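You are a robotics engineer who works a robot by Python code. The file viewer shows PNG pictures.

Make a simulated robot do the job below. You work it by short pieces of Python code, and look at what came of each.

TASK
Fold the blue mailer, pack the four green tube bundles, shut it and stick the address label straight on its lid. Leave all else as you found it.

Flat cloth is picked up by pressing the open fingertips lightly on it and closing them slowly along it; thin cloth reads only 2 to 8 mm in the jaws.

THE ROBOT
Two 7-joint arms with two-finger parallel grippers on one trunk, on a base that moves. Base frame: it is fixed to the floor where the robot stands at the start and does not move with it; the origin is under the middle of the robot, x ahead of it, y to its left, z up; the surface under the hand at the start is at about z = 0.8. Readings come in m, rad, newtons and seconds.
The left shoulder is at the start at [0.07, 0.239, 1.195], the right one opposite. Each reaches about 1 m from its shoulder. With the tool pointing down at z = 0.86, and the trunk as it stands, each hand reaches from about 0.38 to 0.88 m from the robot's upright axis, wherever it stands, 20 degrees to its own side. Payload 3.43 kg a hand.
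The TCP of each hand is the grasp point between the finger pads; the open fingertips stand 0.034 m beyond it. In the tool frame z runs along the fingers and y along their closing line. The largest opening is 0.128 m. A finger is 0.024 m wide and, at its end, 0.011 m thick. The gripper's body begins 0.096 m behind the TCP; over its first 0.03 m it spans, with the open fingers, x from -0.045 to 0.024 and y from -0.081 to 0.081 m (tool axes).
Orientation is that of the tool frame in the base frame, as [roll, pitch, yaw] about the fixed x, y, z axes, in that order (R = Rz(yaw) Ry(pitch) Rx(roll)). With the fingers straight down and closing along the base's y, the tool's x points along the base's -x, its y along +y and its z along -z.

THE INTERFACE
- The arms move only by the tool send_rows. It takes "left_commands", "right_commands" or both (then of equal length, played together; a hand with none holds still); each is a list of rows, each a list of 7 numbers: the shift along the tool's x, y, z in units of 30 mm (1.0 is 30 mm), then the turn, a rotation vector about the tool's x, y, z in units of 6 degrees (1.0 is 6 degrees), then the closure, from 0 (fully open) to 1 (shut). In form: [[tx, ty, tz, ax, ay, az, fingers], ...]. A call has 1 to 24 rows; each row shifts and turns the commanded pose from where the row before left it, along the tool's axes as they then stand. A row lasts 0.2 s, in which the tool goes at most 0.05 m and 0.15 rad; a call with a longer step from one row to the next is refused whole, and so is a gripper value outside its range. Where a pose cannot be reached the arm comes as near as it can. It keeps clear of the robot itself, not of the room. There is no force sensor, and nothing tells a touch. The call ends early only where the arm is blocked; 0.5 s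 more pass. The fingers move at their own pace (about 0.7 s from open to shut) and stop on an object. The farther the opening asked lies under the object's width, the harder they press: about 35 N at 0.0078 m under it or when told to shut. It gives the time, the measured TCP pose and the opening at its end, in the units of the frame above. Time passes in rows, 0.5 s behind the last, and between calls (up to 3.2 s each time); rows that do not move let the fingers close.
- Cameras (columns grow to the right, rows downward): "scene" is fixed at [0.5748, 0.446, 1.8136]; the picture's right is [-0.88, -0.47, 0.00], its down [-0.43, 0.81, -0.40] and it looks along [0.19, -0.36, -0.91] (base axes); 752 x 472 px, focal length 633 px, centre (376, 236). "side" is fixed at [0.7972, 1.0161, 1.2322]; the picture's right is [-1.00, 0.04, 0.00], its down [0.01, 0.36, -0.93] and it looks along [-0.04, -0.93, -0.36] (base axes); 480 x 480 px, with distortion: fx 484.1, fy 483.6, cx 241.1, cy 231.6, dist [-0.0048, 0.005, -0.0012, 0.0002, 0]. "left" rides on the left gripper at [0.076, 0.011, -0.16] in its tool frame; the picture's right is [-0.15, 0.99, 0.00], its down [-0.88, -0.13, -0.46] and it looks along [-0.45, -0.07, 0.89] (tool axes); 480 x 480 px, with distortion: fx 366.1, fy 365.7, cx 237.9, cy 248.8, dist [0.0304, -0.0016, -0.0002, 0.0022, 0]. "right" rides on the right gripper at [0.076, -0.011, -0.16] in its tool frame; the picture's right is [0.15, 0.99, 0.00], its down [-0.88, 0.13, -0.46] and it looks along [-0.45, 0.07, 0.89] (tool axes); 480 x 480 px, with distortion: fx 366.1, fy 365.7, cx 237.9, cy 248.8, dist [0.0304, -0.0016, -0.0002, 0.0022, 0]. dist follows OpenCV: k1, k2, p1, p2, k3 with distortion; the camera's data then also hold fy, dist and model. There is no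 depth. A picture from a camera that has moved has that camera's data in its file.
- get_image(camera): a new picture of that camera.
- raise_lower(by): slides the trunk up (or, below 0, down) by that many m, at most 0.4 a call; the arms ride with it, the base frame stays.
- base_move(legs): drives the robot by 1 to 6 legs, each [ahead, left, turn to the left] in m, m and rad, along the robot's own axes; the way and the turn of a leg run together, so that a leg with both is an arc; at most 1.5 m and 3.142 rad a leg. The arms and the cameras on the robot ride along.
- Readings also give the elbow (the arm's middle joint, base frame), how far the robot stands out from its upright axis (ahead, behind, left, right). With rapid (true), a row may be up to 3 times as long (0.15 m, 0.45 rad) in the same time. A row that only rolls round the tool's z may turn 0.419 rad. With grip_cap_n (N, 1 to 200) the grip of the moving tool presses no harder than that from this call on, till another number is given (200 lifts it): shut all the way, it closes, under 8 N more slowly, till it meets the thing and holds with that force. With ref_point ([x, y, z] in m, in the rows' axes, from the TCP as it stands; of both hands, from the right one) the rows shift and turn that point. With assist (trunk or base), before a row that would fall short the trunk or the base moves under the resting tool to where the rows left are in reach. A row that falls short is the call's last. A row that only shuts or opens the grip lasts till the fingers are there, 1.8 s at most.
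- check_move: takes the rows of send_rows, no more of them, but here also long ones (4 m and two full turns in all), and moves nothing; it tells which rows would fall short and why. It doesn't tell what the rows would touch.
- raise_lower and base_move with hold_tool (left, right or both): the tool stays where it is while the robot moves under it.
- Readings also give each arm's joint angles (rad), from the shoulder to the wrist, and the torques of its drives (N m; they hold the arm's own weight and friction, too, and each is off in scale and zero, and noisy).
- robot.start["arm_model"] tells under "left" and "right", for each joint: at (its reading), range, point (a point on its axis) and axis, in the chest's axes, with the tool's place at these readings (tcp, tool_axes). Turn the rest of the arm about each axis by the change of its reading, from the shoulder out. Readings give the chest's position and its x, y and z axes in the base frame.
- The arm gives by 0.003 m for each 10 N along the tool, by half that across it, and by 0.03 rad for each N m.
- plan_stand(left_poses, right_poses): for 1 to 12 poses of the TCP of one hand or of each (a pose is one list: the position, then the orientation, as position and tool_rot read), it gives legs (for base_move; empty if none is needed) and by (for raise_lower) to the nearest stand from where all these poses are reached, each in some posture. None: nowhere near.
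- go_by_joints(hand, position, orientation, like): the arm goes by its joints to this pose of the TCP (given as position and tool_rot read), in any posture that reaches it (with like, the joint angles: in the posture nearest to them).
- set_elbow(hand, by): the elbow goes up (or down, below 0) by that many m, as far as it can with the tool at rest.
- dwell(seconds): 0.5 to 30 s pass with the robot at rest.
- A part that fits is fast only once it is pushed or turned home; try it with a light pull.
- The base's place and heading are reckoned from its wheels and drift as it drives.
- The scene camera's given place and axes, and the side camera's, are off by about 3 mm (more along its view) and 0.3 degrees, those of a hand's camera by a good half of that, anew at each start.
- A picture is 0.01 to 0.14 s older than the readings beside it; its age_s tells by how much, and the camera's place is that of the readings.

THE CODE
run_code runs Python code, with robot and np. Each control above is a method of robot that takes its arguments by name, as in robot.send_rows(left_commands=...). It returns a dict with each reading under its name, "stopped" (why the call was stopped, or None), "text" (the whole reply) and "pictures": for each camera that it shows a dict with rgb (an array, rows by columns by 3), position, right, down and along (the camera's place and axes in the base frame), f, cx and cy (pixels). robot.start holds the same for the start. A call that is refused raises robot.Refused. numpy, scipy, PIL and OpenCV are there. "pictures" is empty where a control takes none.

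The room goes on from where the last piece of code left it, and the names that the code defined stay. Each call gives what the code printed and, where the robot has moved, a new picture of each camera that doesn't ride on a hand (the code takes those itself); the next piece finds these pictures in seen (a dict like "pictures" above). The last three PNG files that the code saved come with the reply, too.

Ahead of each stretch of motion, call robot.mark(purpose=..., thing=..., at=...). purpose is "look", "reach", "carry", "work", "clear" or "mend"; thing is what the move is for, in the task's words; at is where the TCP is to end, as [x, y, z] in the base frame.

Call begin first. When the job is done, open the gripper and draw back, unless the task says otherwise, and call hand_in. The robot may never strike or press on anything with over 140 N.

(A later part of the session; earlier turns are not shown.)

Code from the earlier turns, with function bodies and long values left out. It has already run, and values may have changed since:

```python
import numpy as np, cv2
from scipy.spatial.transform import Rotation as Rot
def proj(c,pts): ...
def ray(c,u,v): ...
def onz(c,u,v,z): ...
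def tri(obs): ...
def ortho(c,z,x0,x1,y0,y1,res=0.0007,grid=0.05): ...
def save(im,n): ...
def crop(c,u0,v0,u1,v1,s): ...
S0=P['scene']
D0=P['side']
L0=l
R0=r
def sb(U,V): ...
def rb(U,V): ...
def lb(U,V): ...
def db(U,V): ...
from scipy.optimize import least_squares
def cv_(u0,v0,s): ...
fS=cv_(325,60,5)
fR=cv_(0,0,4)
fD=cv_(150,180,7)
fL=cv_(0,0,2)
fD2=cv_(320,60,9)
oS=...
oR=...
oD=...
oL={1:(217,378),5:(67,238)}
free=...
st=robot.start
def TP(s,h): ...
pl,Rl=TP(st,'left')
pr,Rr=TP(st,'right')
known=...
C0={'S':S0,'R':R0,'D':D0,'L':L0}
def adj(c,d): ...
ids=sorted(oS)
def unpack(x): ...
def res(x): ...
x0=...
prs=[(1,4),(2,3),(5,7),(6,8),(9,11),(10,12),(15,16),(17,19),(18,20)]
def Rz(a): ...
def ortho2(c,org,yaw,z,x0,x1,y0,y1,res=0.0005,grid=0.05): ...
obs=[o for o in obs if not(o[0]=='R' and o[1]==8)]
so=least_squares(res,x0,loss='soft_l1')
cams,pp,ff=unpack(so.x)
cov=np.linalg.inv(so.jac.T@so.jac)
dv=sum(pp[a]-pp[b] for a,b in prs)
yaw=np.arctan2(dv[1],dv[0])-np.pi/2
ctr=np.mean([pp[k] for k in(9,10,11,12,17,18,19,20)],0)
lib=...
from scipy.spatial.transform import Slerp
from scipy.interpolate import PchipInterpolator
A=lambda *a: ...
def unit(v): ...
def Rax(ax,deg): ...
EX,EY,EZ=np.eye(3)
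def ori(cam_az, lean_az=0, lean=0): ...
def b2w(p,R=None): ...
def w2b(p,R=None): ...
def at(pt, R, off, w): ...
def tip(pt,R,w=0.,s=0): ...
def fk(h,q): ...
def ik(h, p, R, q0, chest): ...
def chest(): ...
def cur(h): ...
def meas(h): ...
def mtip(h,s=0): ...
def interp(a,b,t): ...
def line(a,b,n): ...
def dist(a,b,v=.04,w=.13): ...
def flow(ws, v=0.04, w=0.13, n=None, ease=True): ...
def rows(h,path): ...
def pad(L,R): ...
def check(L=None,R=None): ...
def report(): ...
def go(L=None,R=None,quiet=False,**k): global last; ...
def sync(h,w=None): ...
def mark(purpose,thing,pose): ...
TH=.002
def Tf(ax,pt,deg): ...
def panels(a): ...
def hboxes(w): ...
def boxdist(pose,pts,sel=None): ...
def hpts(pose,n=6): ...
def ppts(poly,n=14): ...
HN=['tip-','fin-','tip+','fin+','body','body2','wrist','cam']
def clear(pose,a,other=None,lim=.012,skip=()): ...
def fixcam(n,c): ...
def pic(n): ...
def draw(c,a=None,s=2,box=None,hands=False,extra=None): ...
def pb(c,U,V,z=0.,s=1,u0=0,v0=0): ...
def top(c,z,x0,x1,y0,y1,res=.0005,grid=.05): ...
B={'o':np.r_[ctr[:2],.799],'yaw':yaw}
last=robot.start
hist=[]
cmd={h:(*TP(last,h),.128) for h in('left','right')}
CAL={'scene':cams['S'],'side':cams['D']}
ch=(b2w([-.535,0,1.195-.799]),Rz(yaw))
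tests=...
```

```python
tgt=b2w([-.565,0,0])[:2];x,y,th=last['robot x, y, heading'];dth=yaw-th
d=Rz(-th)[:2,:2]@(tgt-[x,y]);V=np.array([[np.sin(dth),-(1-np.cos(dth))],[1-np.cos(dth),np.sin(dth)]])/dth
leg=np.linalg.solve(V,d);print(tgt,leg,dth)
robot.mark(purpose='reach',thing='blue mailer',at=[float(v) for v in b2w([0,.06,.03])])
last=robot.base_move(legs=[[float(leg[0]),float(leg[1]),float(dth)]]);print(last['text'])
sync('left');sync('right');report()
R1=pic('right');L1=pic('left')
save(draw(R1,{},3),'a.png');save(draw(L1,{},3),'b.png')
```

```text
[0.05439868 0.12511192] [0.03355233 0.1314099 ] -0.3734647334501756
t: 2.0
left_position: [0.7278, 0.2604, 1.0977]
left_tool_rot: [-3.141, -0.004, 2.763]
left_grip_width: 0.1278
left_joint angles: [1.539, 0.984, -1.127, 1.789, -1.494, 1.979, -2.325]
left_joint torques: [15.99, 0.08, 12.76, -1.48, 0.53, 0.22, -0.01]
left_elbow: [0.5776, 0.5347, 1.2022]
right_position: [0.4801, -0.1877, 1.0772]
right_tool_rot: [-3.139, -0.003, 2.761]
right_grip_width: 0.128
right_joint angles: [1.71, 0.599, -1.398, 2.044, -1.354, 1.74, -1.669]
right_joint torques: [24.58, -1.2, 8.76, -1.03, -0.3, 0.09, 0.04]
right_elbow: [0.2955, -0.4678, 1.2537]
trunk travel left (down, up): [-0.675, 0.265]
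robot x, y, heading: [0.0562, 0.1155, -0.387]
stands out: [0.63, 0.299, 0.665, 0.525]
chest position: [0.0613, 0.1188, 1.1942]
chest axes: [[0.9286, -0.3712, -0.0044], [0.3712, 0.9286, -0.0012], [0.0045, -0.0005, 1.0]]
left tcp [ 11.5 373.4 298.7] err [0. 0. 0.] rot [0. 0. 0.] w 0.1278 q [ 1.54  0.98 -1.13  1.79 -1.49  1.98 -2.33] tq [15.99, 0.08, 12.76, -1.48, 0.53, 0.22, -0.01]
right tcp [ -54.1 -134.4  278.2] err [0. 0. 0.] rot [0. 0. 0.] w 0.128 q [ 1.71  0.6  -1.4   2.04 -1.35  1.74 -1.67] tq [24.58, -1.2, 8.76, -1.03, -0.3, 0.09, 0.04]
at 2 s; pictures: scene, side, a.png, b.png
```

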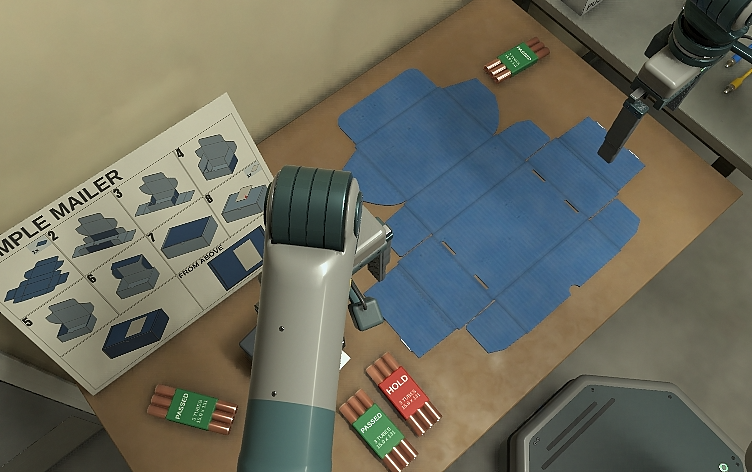

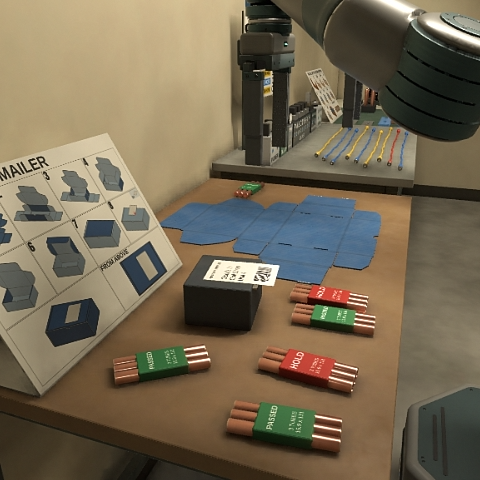

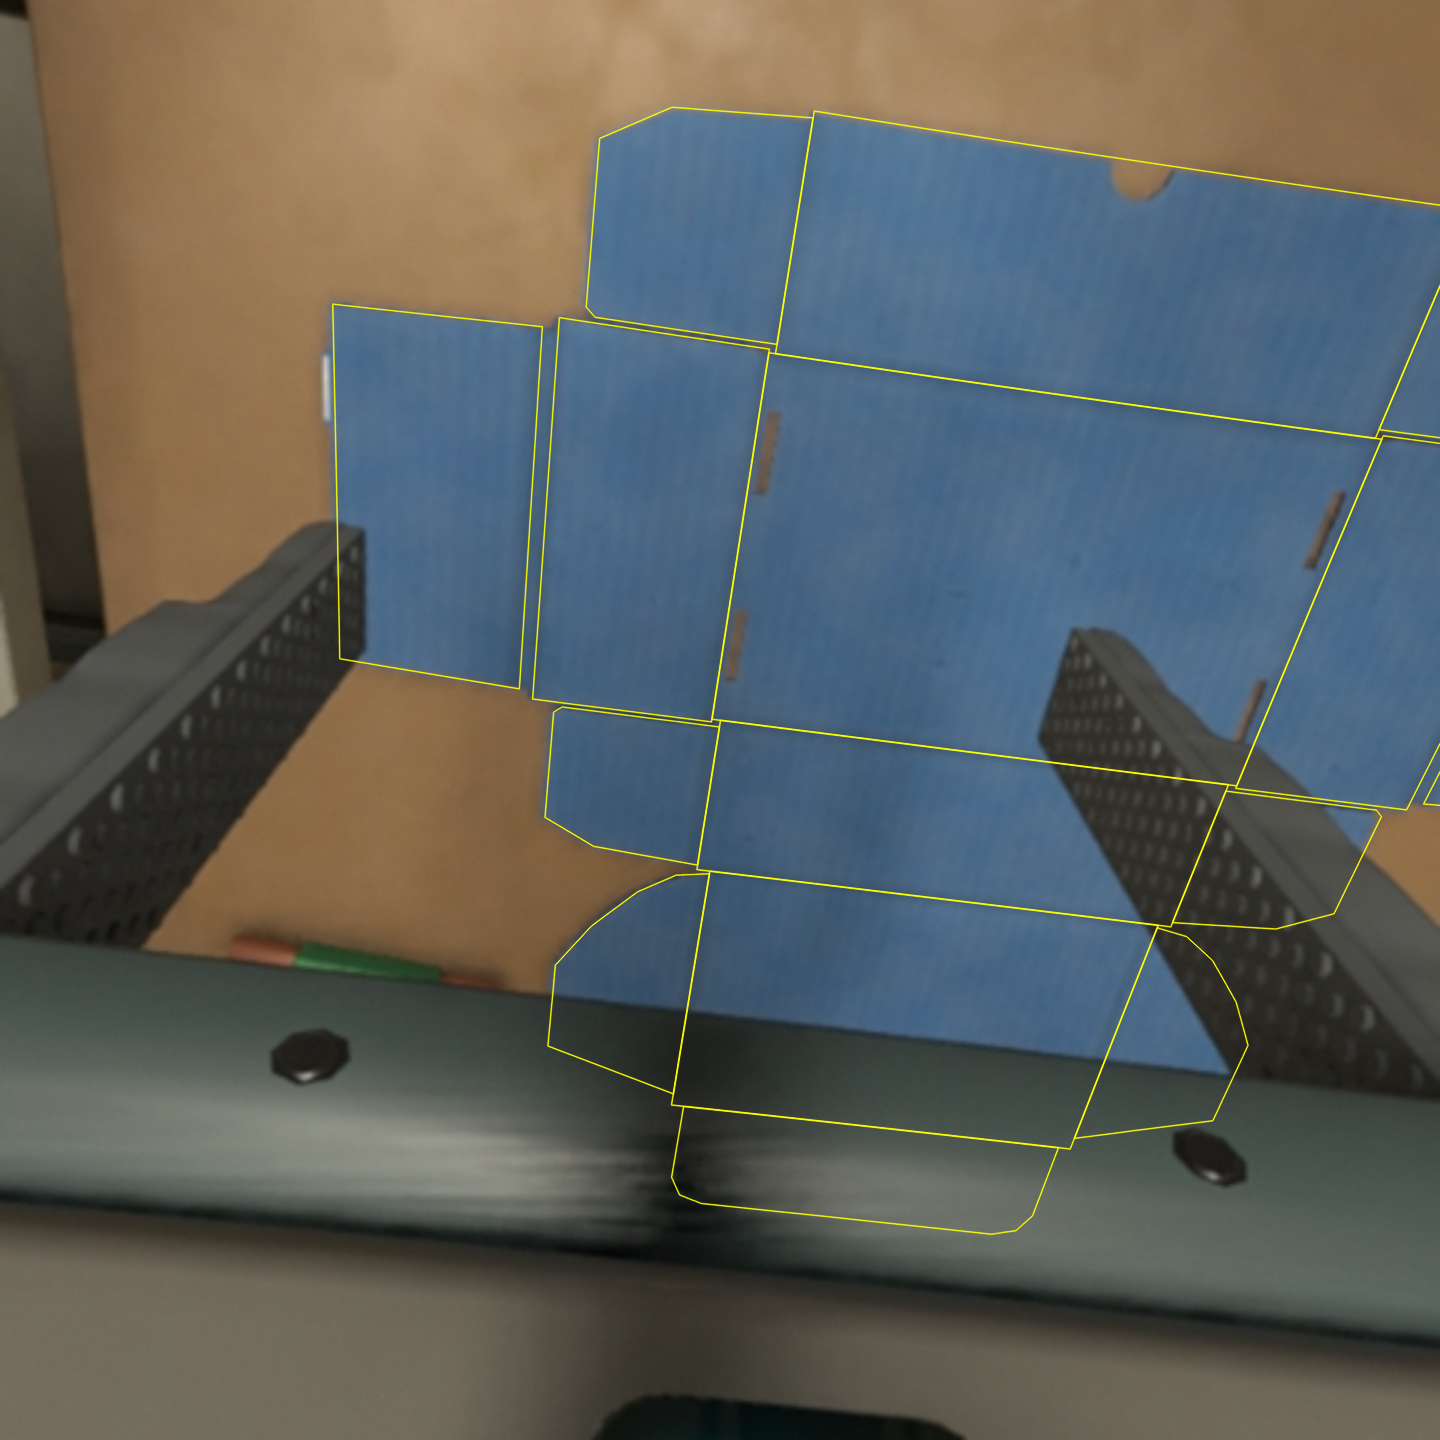

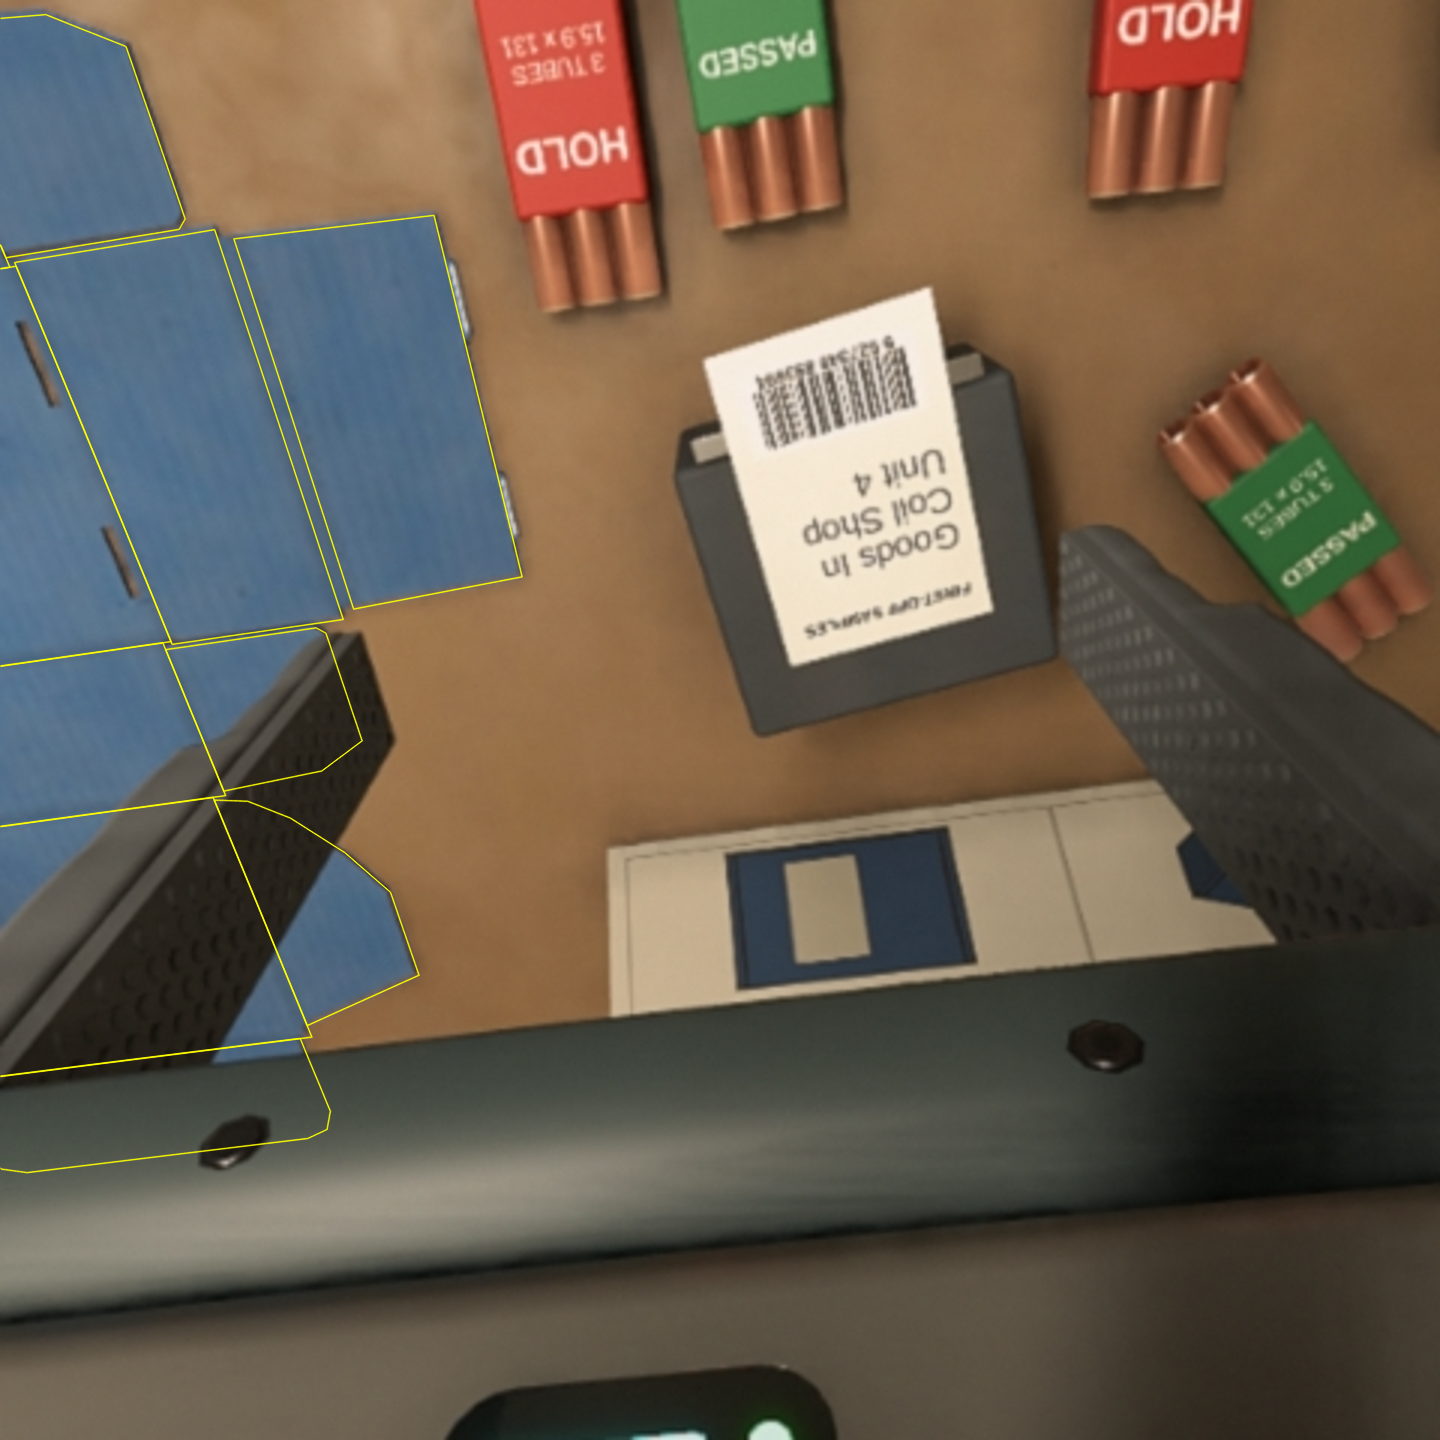

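```python
RH=ori(180,90,28)
H0=tip([.005,.055,.0075],RH,0)
Lp=flow([cur('left'),tip([.005,.10,.07],RH,0),tip([.005,.056,.02],RH,0),H0])
RW=ori(-90,180,2)
print(RW.round(2))
W0=tip([-.161,-.03,.008],RW,.11,1)
Rp=flow([cur('right'),tip([-.163,-.035,.06],RW,.11,1),W0],n=len(Lp))
print(len(Lp),clear(H0,{},W0),clear(W0,{}),min(clear(a,{},b)['hand'][1] for a,b in zip(Lp,Rp)))
t=check(Lp,Rp)
```

```text
[[ 0.   -1.    0.03]
 [-1.   -0.   -0.  ]
 [ 0.   -0.03 -1.  ]]
12 {'base': ('tip+', np.float64(1.6)), 'hand': ('body', 32), 'zmin': np.float64(2.3)} {'base': ('tip-', np.float64(11.0)), 'F': ('tip+', np.float64(9.2)), 'zmin': np.float64(7.6)} 32
every row is in reach
at 2 s; pictures: scene, side
```

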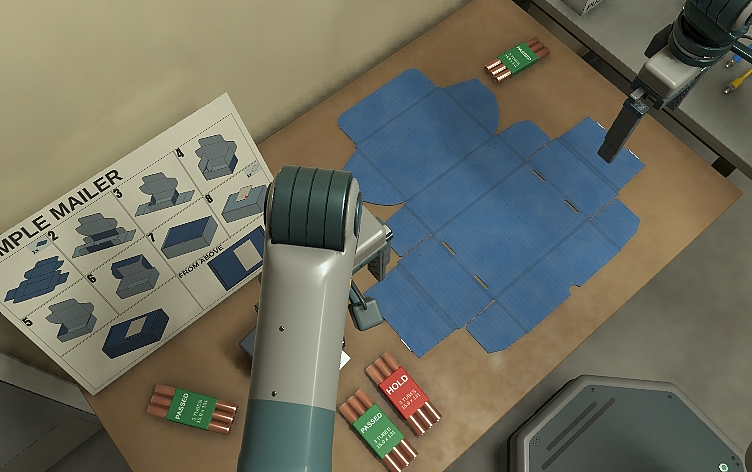

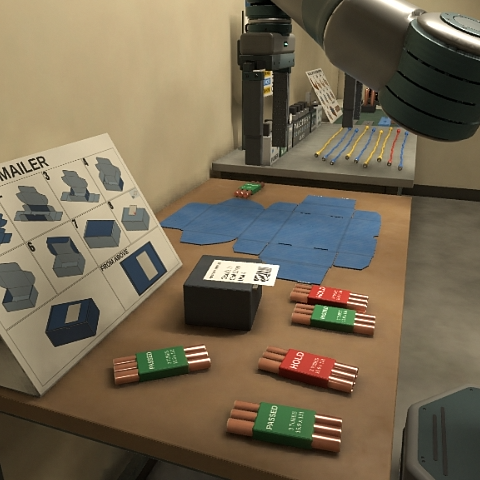

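```python
H0=tip([.005,.055,.012],RH,0)
Lp=flow([cur('left'),tip([.005,.10,.07],RH,0),tip([.005,.056,.025],RH,0),H0])
Rp=flow([cur('right'),tip([-.163,-.035,.06],RW,.11,1),W0],n=len(Lp))
mark('reach','blue mailer',W0)
go(Lp,Rp);print(last['text'])
R2=pic('right');L2=pic('left')
save(draw(R2,{},3,hands=True),'a.png');save(draw(L2,{},3,hands=True),'b.png');save(draw(pic('side'),{},6,(180,60,440,300),hands=True),'c.png')
```

```text
Traceback (most recent call last):
  File "code10", line 6, in <module>
    go(Lp,Rp);print(last['text'])
    ~~^^^^^^^
Refused: row 2 steps farther than a row can; nothing moved
at 2 s; pictures: scene, side
```

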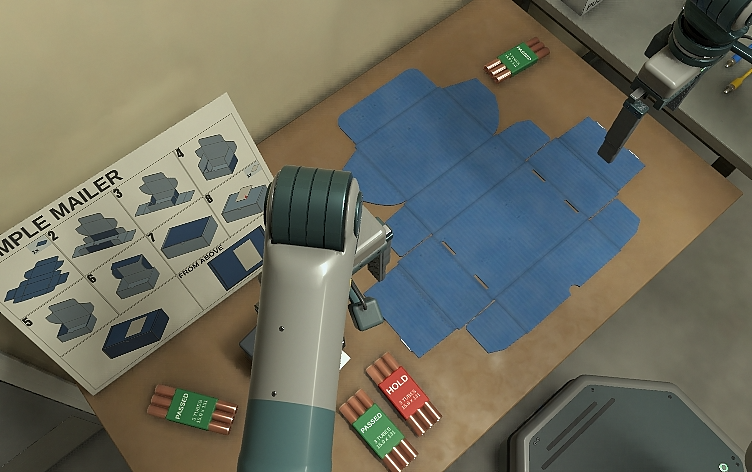

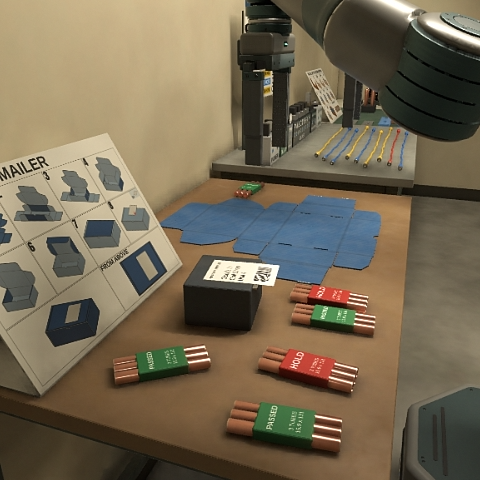

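```python
def both(Lw,Rw,**k):
    n=max(len(flow(Lw,**k)),len(flow(Rw,**k)));return flow(Lw,n=n,**k),flow(Rw,n=n,**k)
Lp,Rp=both([cur('left'),tip([.005,.10,.07],RH,0),tip([.005,.056,.025],RH,0),H0],[cur('right'),tip([-.163,-.035,.06],RW,.11,1),W0])
mark('reach','blue mailer',W0)
go(Lp,Rp);print(last['text'])
R2=pic('right');L2=pic('left')
save(draw(R2,{},3,hands=True),'a.png');save(draw(L2,{},3,hands=True),'b.png');save(draw(pic('side'),{},6,(180,60,440,300),hands=True),'c.png')
```

```text
left tcp [ 6.1 70.3 42.7] err [ 1.1 -0.7  0.7] rot [-0.3 -0.1  0. ] w 0.0 q [ 1.13  0.67 -1.34  1.86 -1.7   1.17 -2.04] tq [17.73, 1.75, 13.65, 2.86, 0.59, -0.09, 0.04]
right tcp [-107.9  -29.4   43.8] err [-0.7  0.6 -0.1] rot [-0.  -0.2 -0.1] w 0.1098 q [ 1.34  0.36 -1.64  2.11 -1.88  1.56 -2.95] tq [24.67, 0.12, 9.1, 1.93, -0.27, -0.04, -0.06]
t: 6.3
left_position: [0.6113, -0.0195, 0.8417]
left_tool_rot: [-2.647, 0.001, 2.766]
left_grip_width: 0.0
left_joint angles: [1.129, 0.672, -1.34, 1.864, -1.705, 1.168, -2.035]
left_joint torques: [17.73, 1.75, 13.65, 2.86, 0.59, -0.09, 0.04]
left_elbow: [0.6025, 0.4205, 1.0491]
right_position: [0.4687, -0.0703, 0.8428]
right_tool_rot: [-3.104, 0.0, -1.949]
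right_grip_width: 0.1098
right_joint angles: [1.339, 0.36, -1.644, 2.11, -1.878, 1.557, -2.953]
right_joint torques: [24.67, 0.12, 9.1, 1.93, -0.27, -0.04, -0.06]
right_elbow: [0.3601, -0.3883, 1.0946]
left joints allow a turn about the tool's z of: [0.873, -5.061]
right joints allow a turn about the tool's z of: [6.109, 0.0]
trunk travel left (down, up): [-0.675, 0.265]
robot x, y, heading: [0.0562, 0.1156, -0.387]
stands out: [0.62, 0.299, 0.558, 0.423]
chest position: [0.0603, 0.1189, 1.1935]
chest axes: [[0.9286, -0.3711, -0.0042], [0.3711, 0.9286, -0.0006], [0.0041, -0.0011, 1.0]]
at 6 s; pictures: scene, side, a.png, b.png, c.png
```

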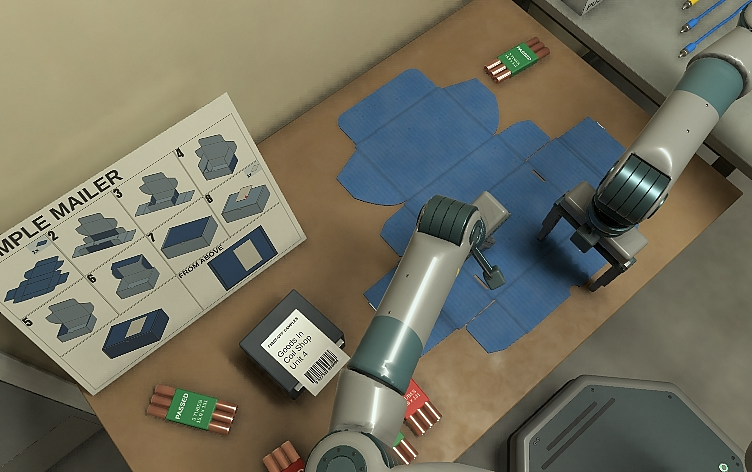

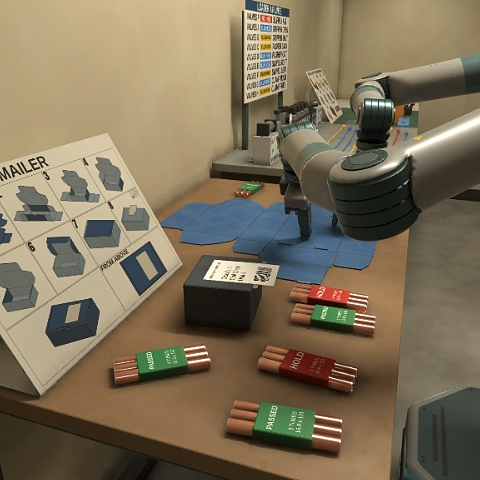

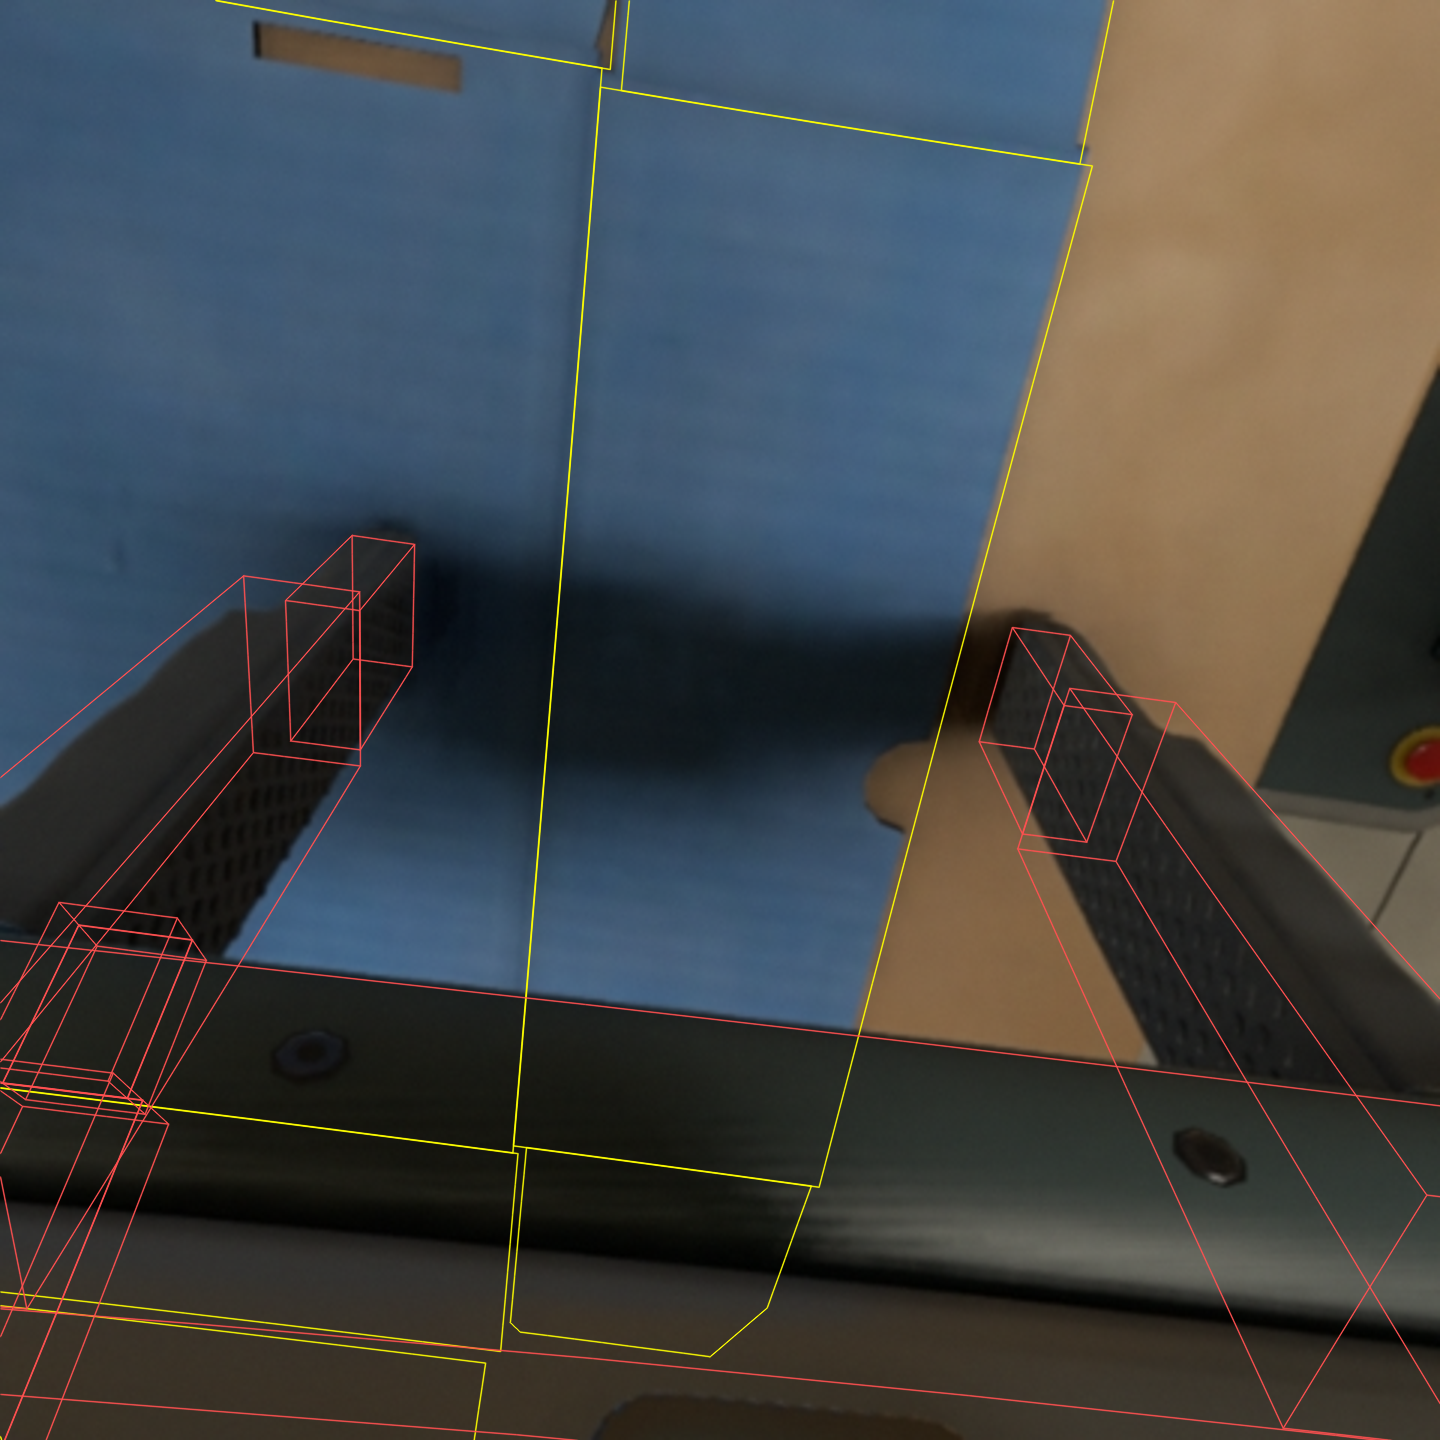

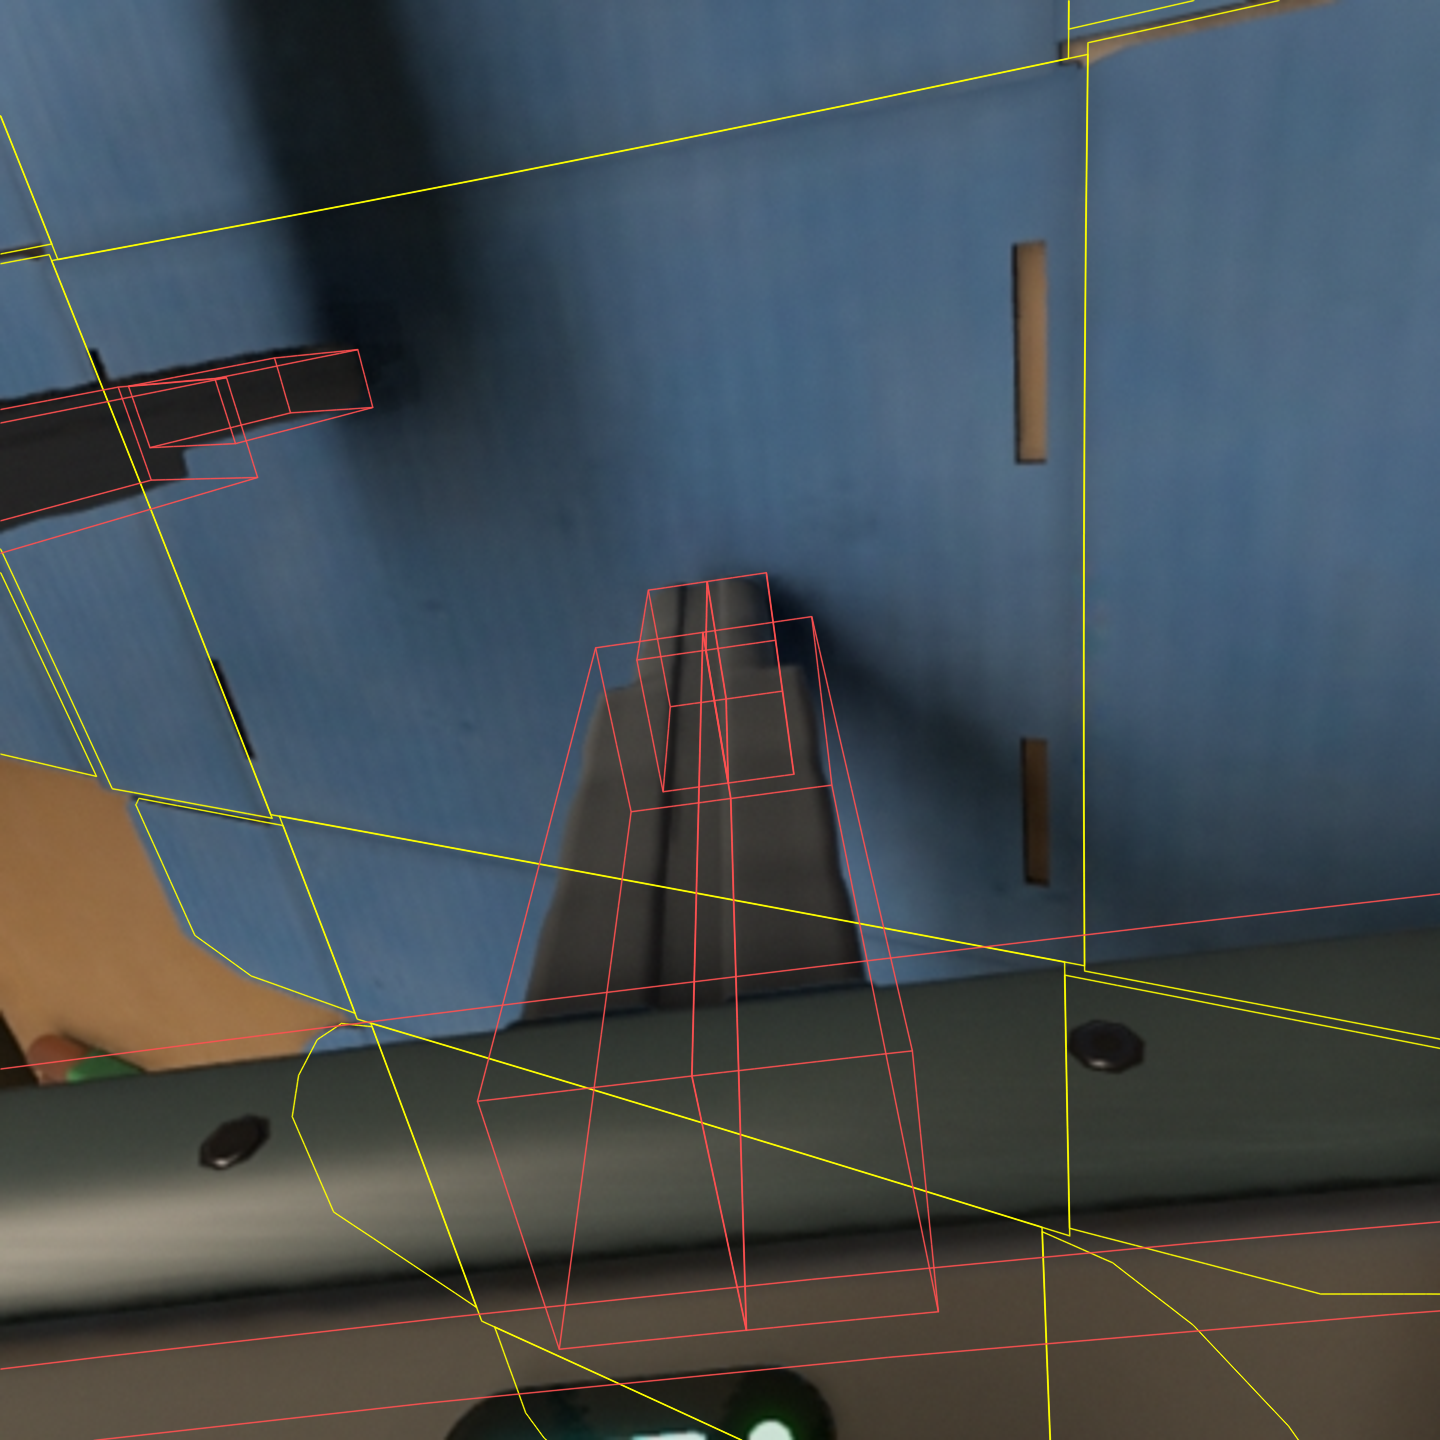

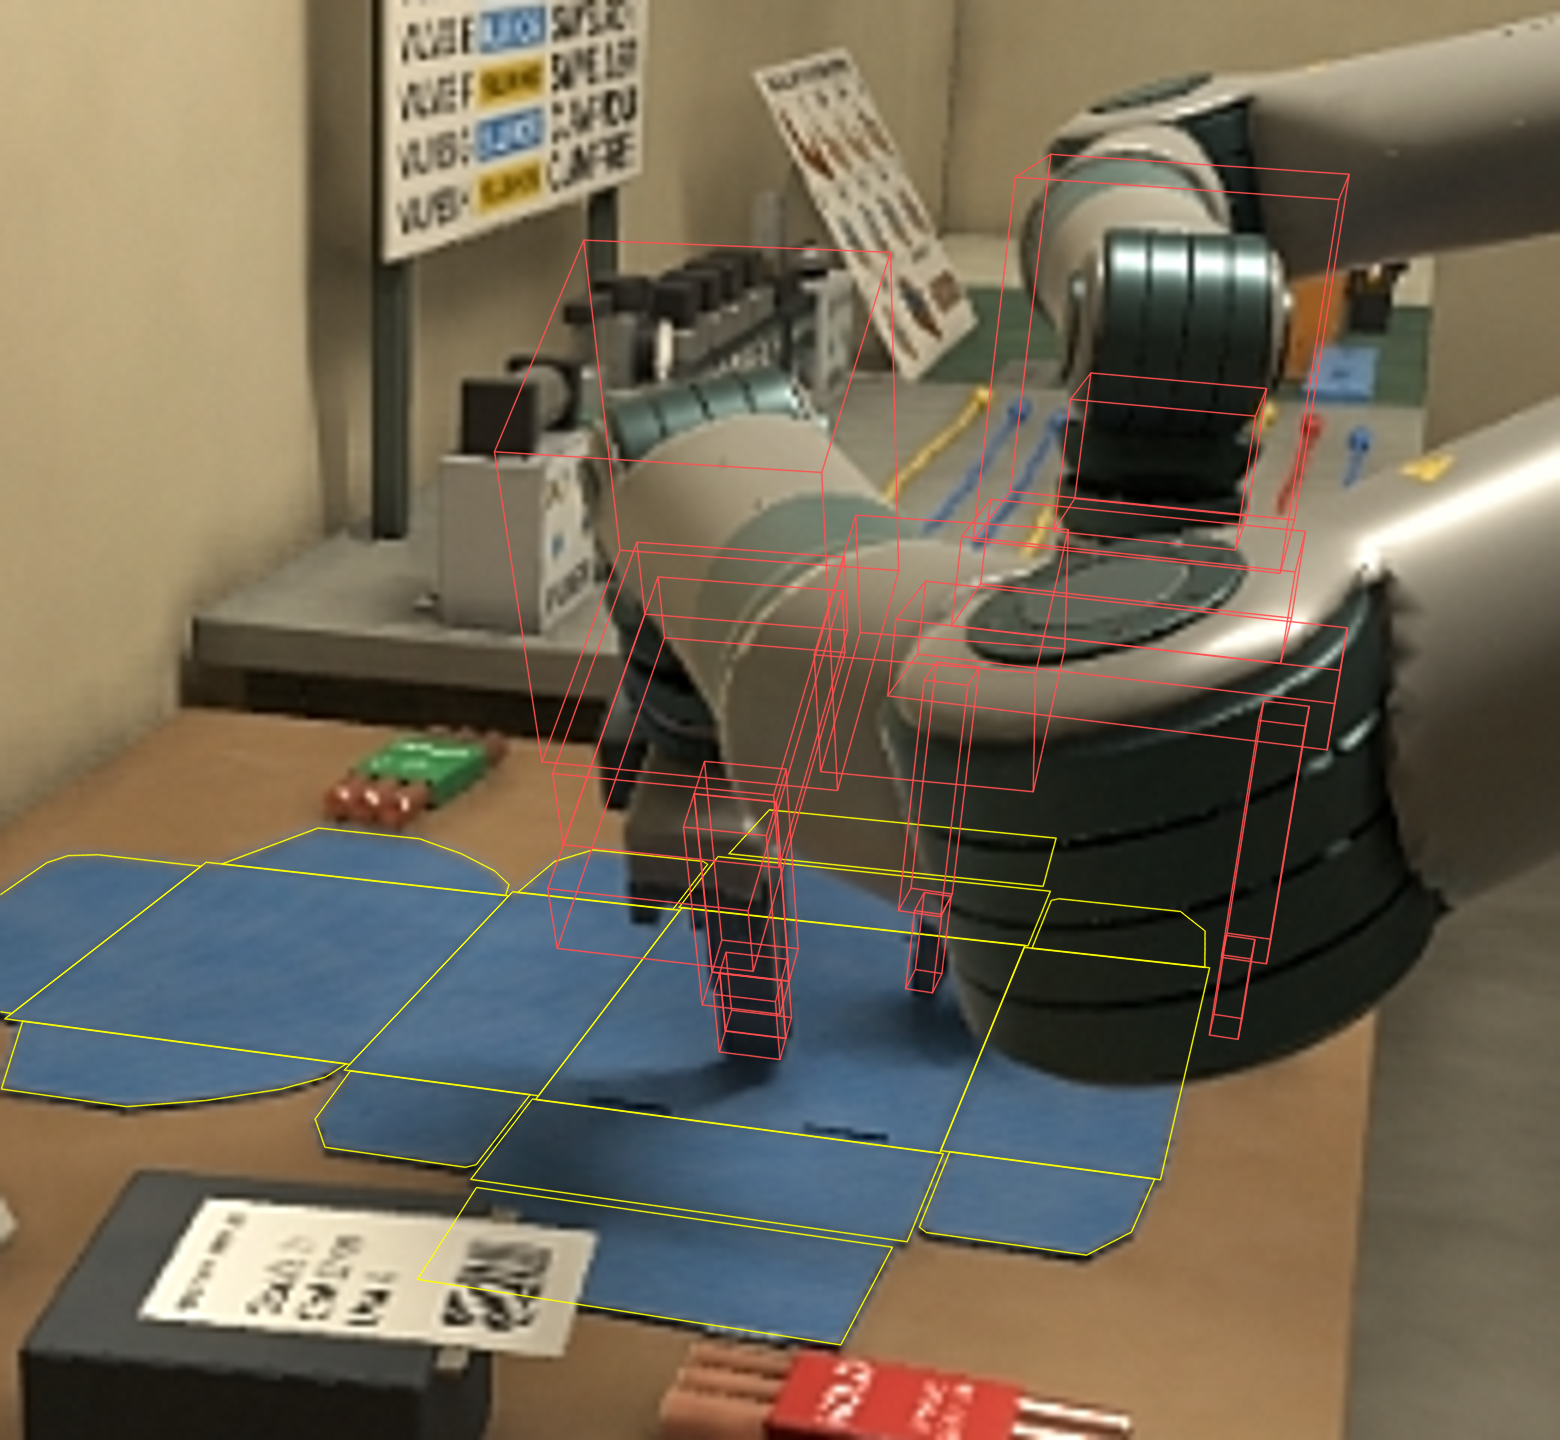

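```python
def force(h,a,b):
    q=A(*b[h+'_joint angles']);p,R,pts,ax=fk(h,q);J=np.cross(ax,p+R@A(0,0,.034)-pts)
    d=A(*b[h+'_joint torques'])-A(*a[h+'_joint torques']);Wt=A(.5,.5,.5,.7,2,2,2)
    F=-np.linalg.lstsq(J*Wt[:,None],d*Wt,rcond=None)[0]
    return (Rz(-B['yaw'])@chest()[1]@F).round(1)
base0=last
H1=tip([.005,.055,.003],RH,0);W1=tip([-.161,-.03,-.001],RW,.11,1)
mark('reach','blue mailer',W1)
go(line(cur('left'),H1,3),line(cur('right'),W1,3))
print(mtip('left'),mtip('right',1),force('left',base0,last),force('right',base0,last))
```

```text
left tcp [ 5.5 69.2 37.6] err [ 0.5 -1.8  4.6] rot [-0.4 -0.2 -0.1] w 0.0 q [ 1.12  0.67 -1.34  1.86 -1.72  1.16 -2.04] tq [15.26, 0.64, 10.91, 1.93, 0.56, -0.16, -0.07]
right tcp [-108.7  -31.1   37.3] err [-1.5 -1.1  2.4] rot [ 0. -0.  0.] w 0.1097 q [ 1.33  0.36 -1.65  2.1  -1.89  1.55 -2.96] tq [22.84, -0.19, 7.13, 1.67, -0.4, -0.12, -0.07]
[0.00560837 0.05300783 0.00769088] [-0.16230127 -0.03115319  0.00136969] [-0.6  3.1  6.3] [-0.3 -0.5  5.4]
at 7 s; pictures: scene, side
```

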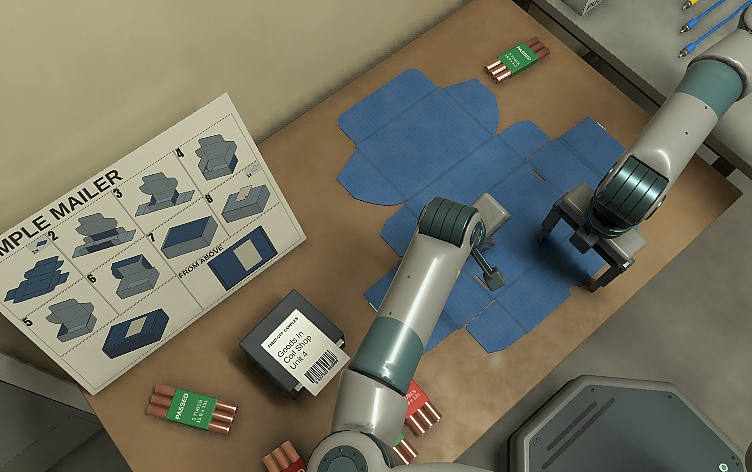

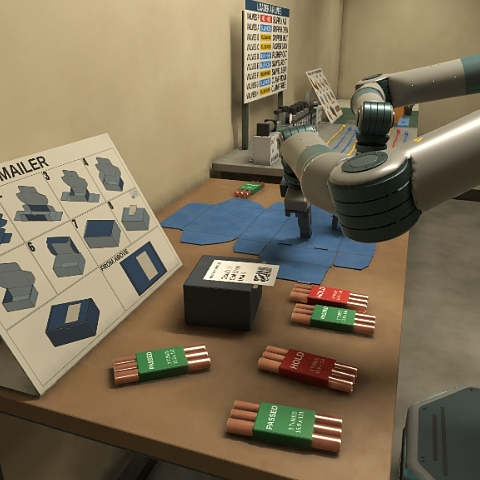

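```python
B['o']=np.r_[B['o'][:2],.800]
H2=tip([.005,.055,-.001],RH,0)
def fw(th,R=.0745,w=.11): t=np.radians(th);return tip([-.0767-R*np.cos(t),-.03,R*np.sin(t)],RW,w,1)
Rp=[tip([-.158,-.03,0],RW,.11,1),tip([-.154,-.03,0],RW,.11,1),fw(0),fw(0),fw(3),fw(8),fw(15),fw(23),fw(30)]
mark('work','blue mailer front wall',Rp[-1])
go(line(cur('left'),H2,2),Rp)
print(force('left',base0,last),force('right',base0,last))
save(draw(pic('right'),{'F':30},2),'a.png');save(draw(pic('left'),{'F':30},2),'b.png')
```

```text
left tcp [ 5.2 69.9 36.9] err [ 0.2 -1.   7.9] rot [-0.4 -0.3  0. ] w 0.0 q [ 1.11  0.67 -1.34  1.86 -1.72  1.15 -2.04] tq [12.96, 1.31, 7.6, 0.64, 0.26, 0.52, -0.06]
right tcp [-88.8 -31.6  76.3] err [-1.4 -1.6  3.2] rot [-0.  -0.2 -0. ] w 0.1098 q [ 1.4   0.37 -1.62  2.08 -1.8   1.56 -3.  ] tq [24.83, -0.03, 8.62, 1.73, -0.35, -0.1, -0.07]
[-0.8  2.9 12.2] [-0.3 -0.2  0.7]
at 9 s; pictures: scene, side, a.png, b.png
```

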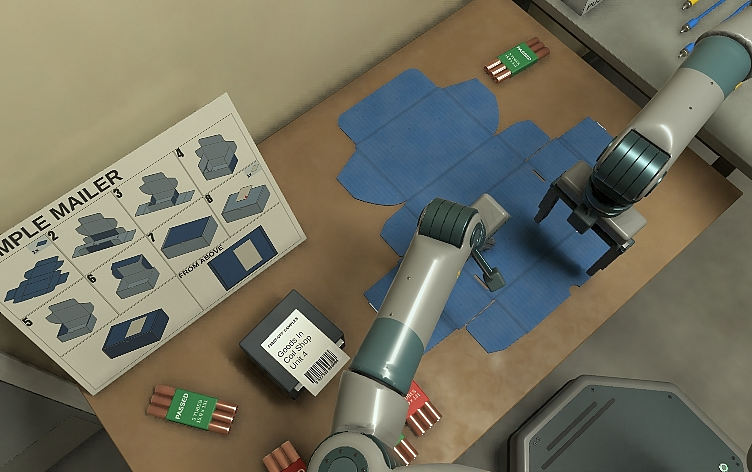

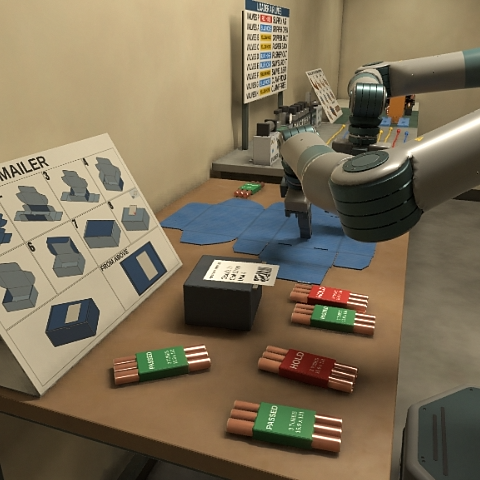

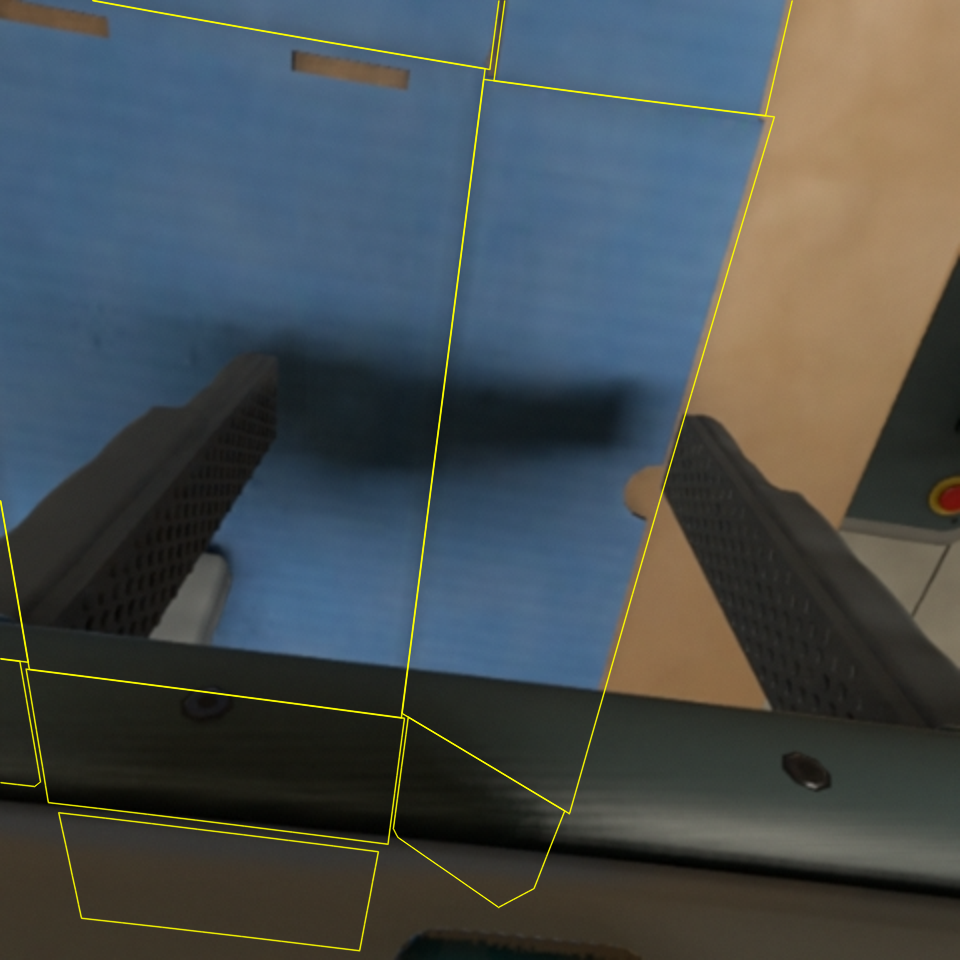

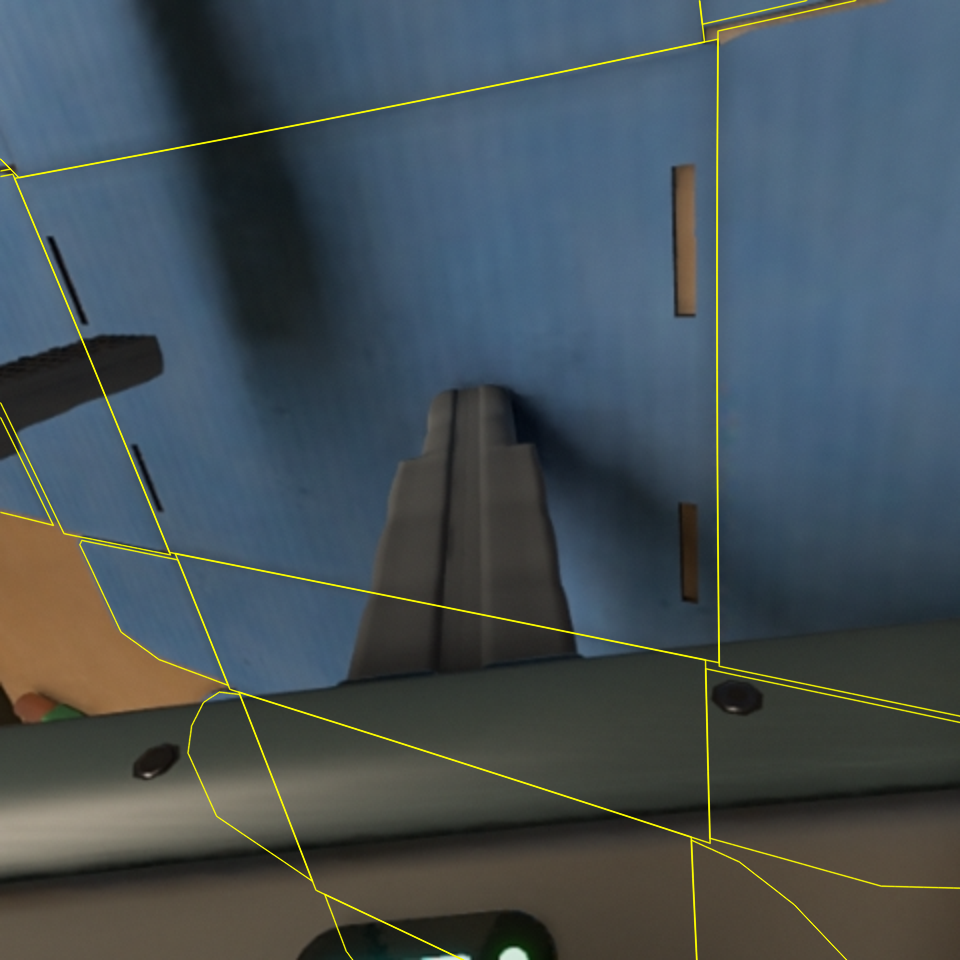

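```python
print(hist[-2]);print('-----');print(hist[-1])
save(draw(pic('scene'),{},6,(440,180,660,370)),'a.png')
for h in('left','right'):
    p,R,_,_=fk(h,A(*last[h+'_joint angles']));cp,cR=chest();print(w2b(cp+cR@p)*1000-meas(h)[0]*1000)
import inspect
print([m for m in dir(robot) if not m.startswith('_')])
print(robot.send_rows.__doc__)
```

```text
t: 7.2
left_position: [0.6104, -0.0203, 0.8366]
left_tool_rot: [-2.646, 0.004, 2.763]
left_grip_width: 0.0
left_joint angles: [1.121, 0.668, -1.344, 1.859, -1.716, 1.161, -2.037]
left_joint torques: [15.26, 0.64, 10.91, 1.93, 0.56, -0.16, -0.07]
left_elbow: [0.6008, 0.4169, 1.0442]
right_position: [0.4673, -0.0716, 0.8363]
right_tool_rot: [-3.106, 0.0, -1.947]
right_grip_width: 0.1097
right_joint angles: [1.328, 0.363, -1.653, 2.101, -1.89, 1.55, -2.964]
right_joint torques: [22.84, -0.19, 7.13, 1.67, -0.4, -0.12, -0.07]
right_elbow: [0.3566, -0.3894, 1.0928]
left joints allow a turn about the tool's z of: [0.873, -5.061]
right joints allow a turn about the tool's z of: [6.109, 0.0]
trunk travel left (down, up): [-0.675, 0.265]
robot x, y, heading: [0.0562, 0.1156, -0.387]
stands out: [0.619, 0.299, 0.557, 0.424]
chest position: [0.0599, 0.1194, 1.1937]
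chest axes: [[0.9286, -0.371, -0.0037], [0.371, 0.9286, -0.0008], [0.0037, -0.0007, 1.0]]
-----
t: 9.5
left_position: [0.6104, -0.0195, 0.8369]
left_tool_rot: [-2.646, 0.006, 2.766]
left_grip_width: 0.0
left_joint angles: [1.114, 0.67, -1.344, 1.855, -1.721, 1.154, -2.044]
left_joint torques: [12.96, 1.31, 7.6, 0.64, 0.26, 0.52, -0.06]
left_elbow: [0.5982, 0.4181, 1.0455]
right_position: [0.4856, -0.0793, 0.8763]
right_tool_rot: [-3.103, 0.0, -1.948]
right_grip_width: 0.1098
right_joint angles: [1.403, 0.367, -1.623, 2.075, -1.803, 1.555, -3.0]
right_joint torques: [24.83, -0.03, 8.62, 1.73, -0.35, -0.1, -0.07]
right_elbow: [0.3636, -0.3932, 1.1259]
left joints allow a turn about the tool's z of: [0.873, -5.061]
right joints allow a turn about the tool's z of: [6.109, 0.0]
trunk travel left (down, up): [-0.675, 0.265]
robot x, y, heading: [0.0562, 0.1156, -0.387]
stands out: [0.619, 0.299, 0.557, 0.424]
chest position: [0.0598, 0.1183, 1.1975]
chest axes: [[0.9286, -0.3711, -0.0032], [0.3711, 0.9286, -0.0007], [0.0033, -0.0005, 1.0]]
[-2.92249775 -1.69901683  3.72513497]
[-4.47148138 -0.89988529  2.12463724]
['Refused', 'start']
None
at 9 s; pictures: a.png
```

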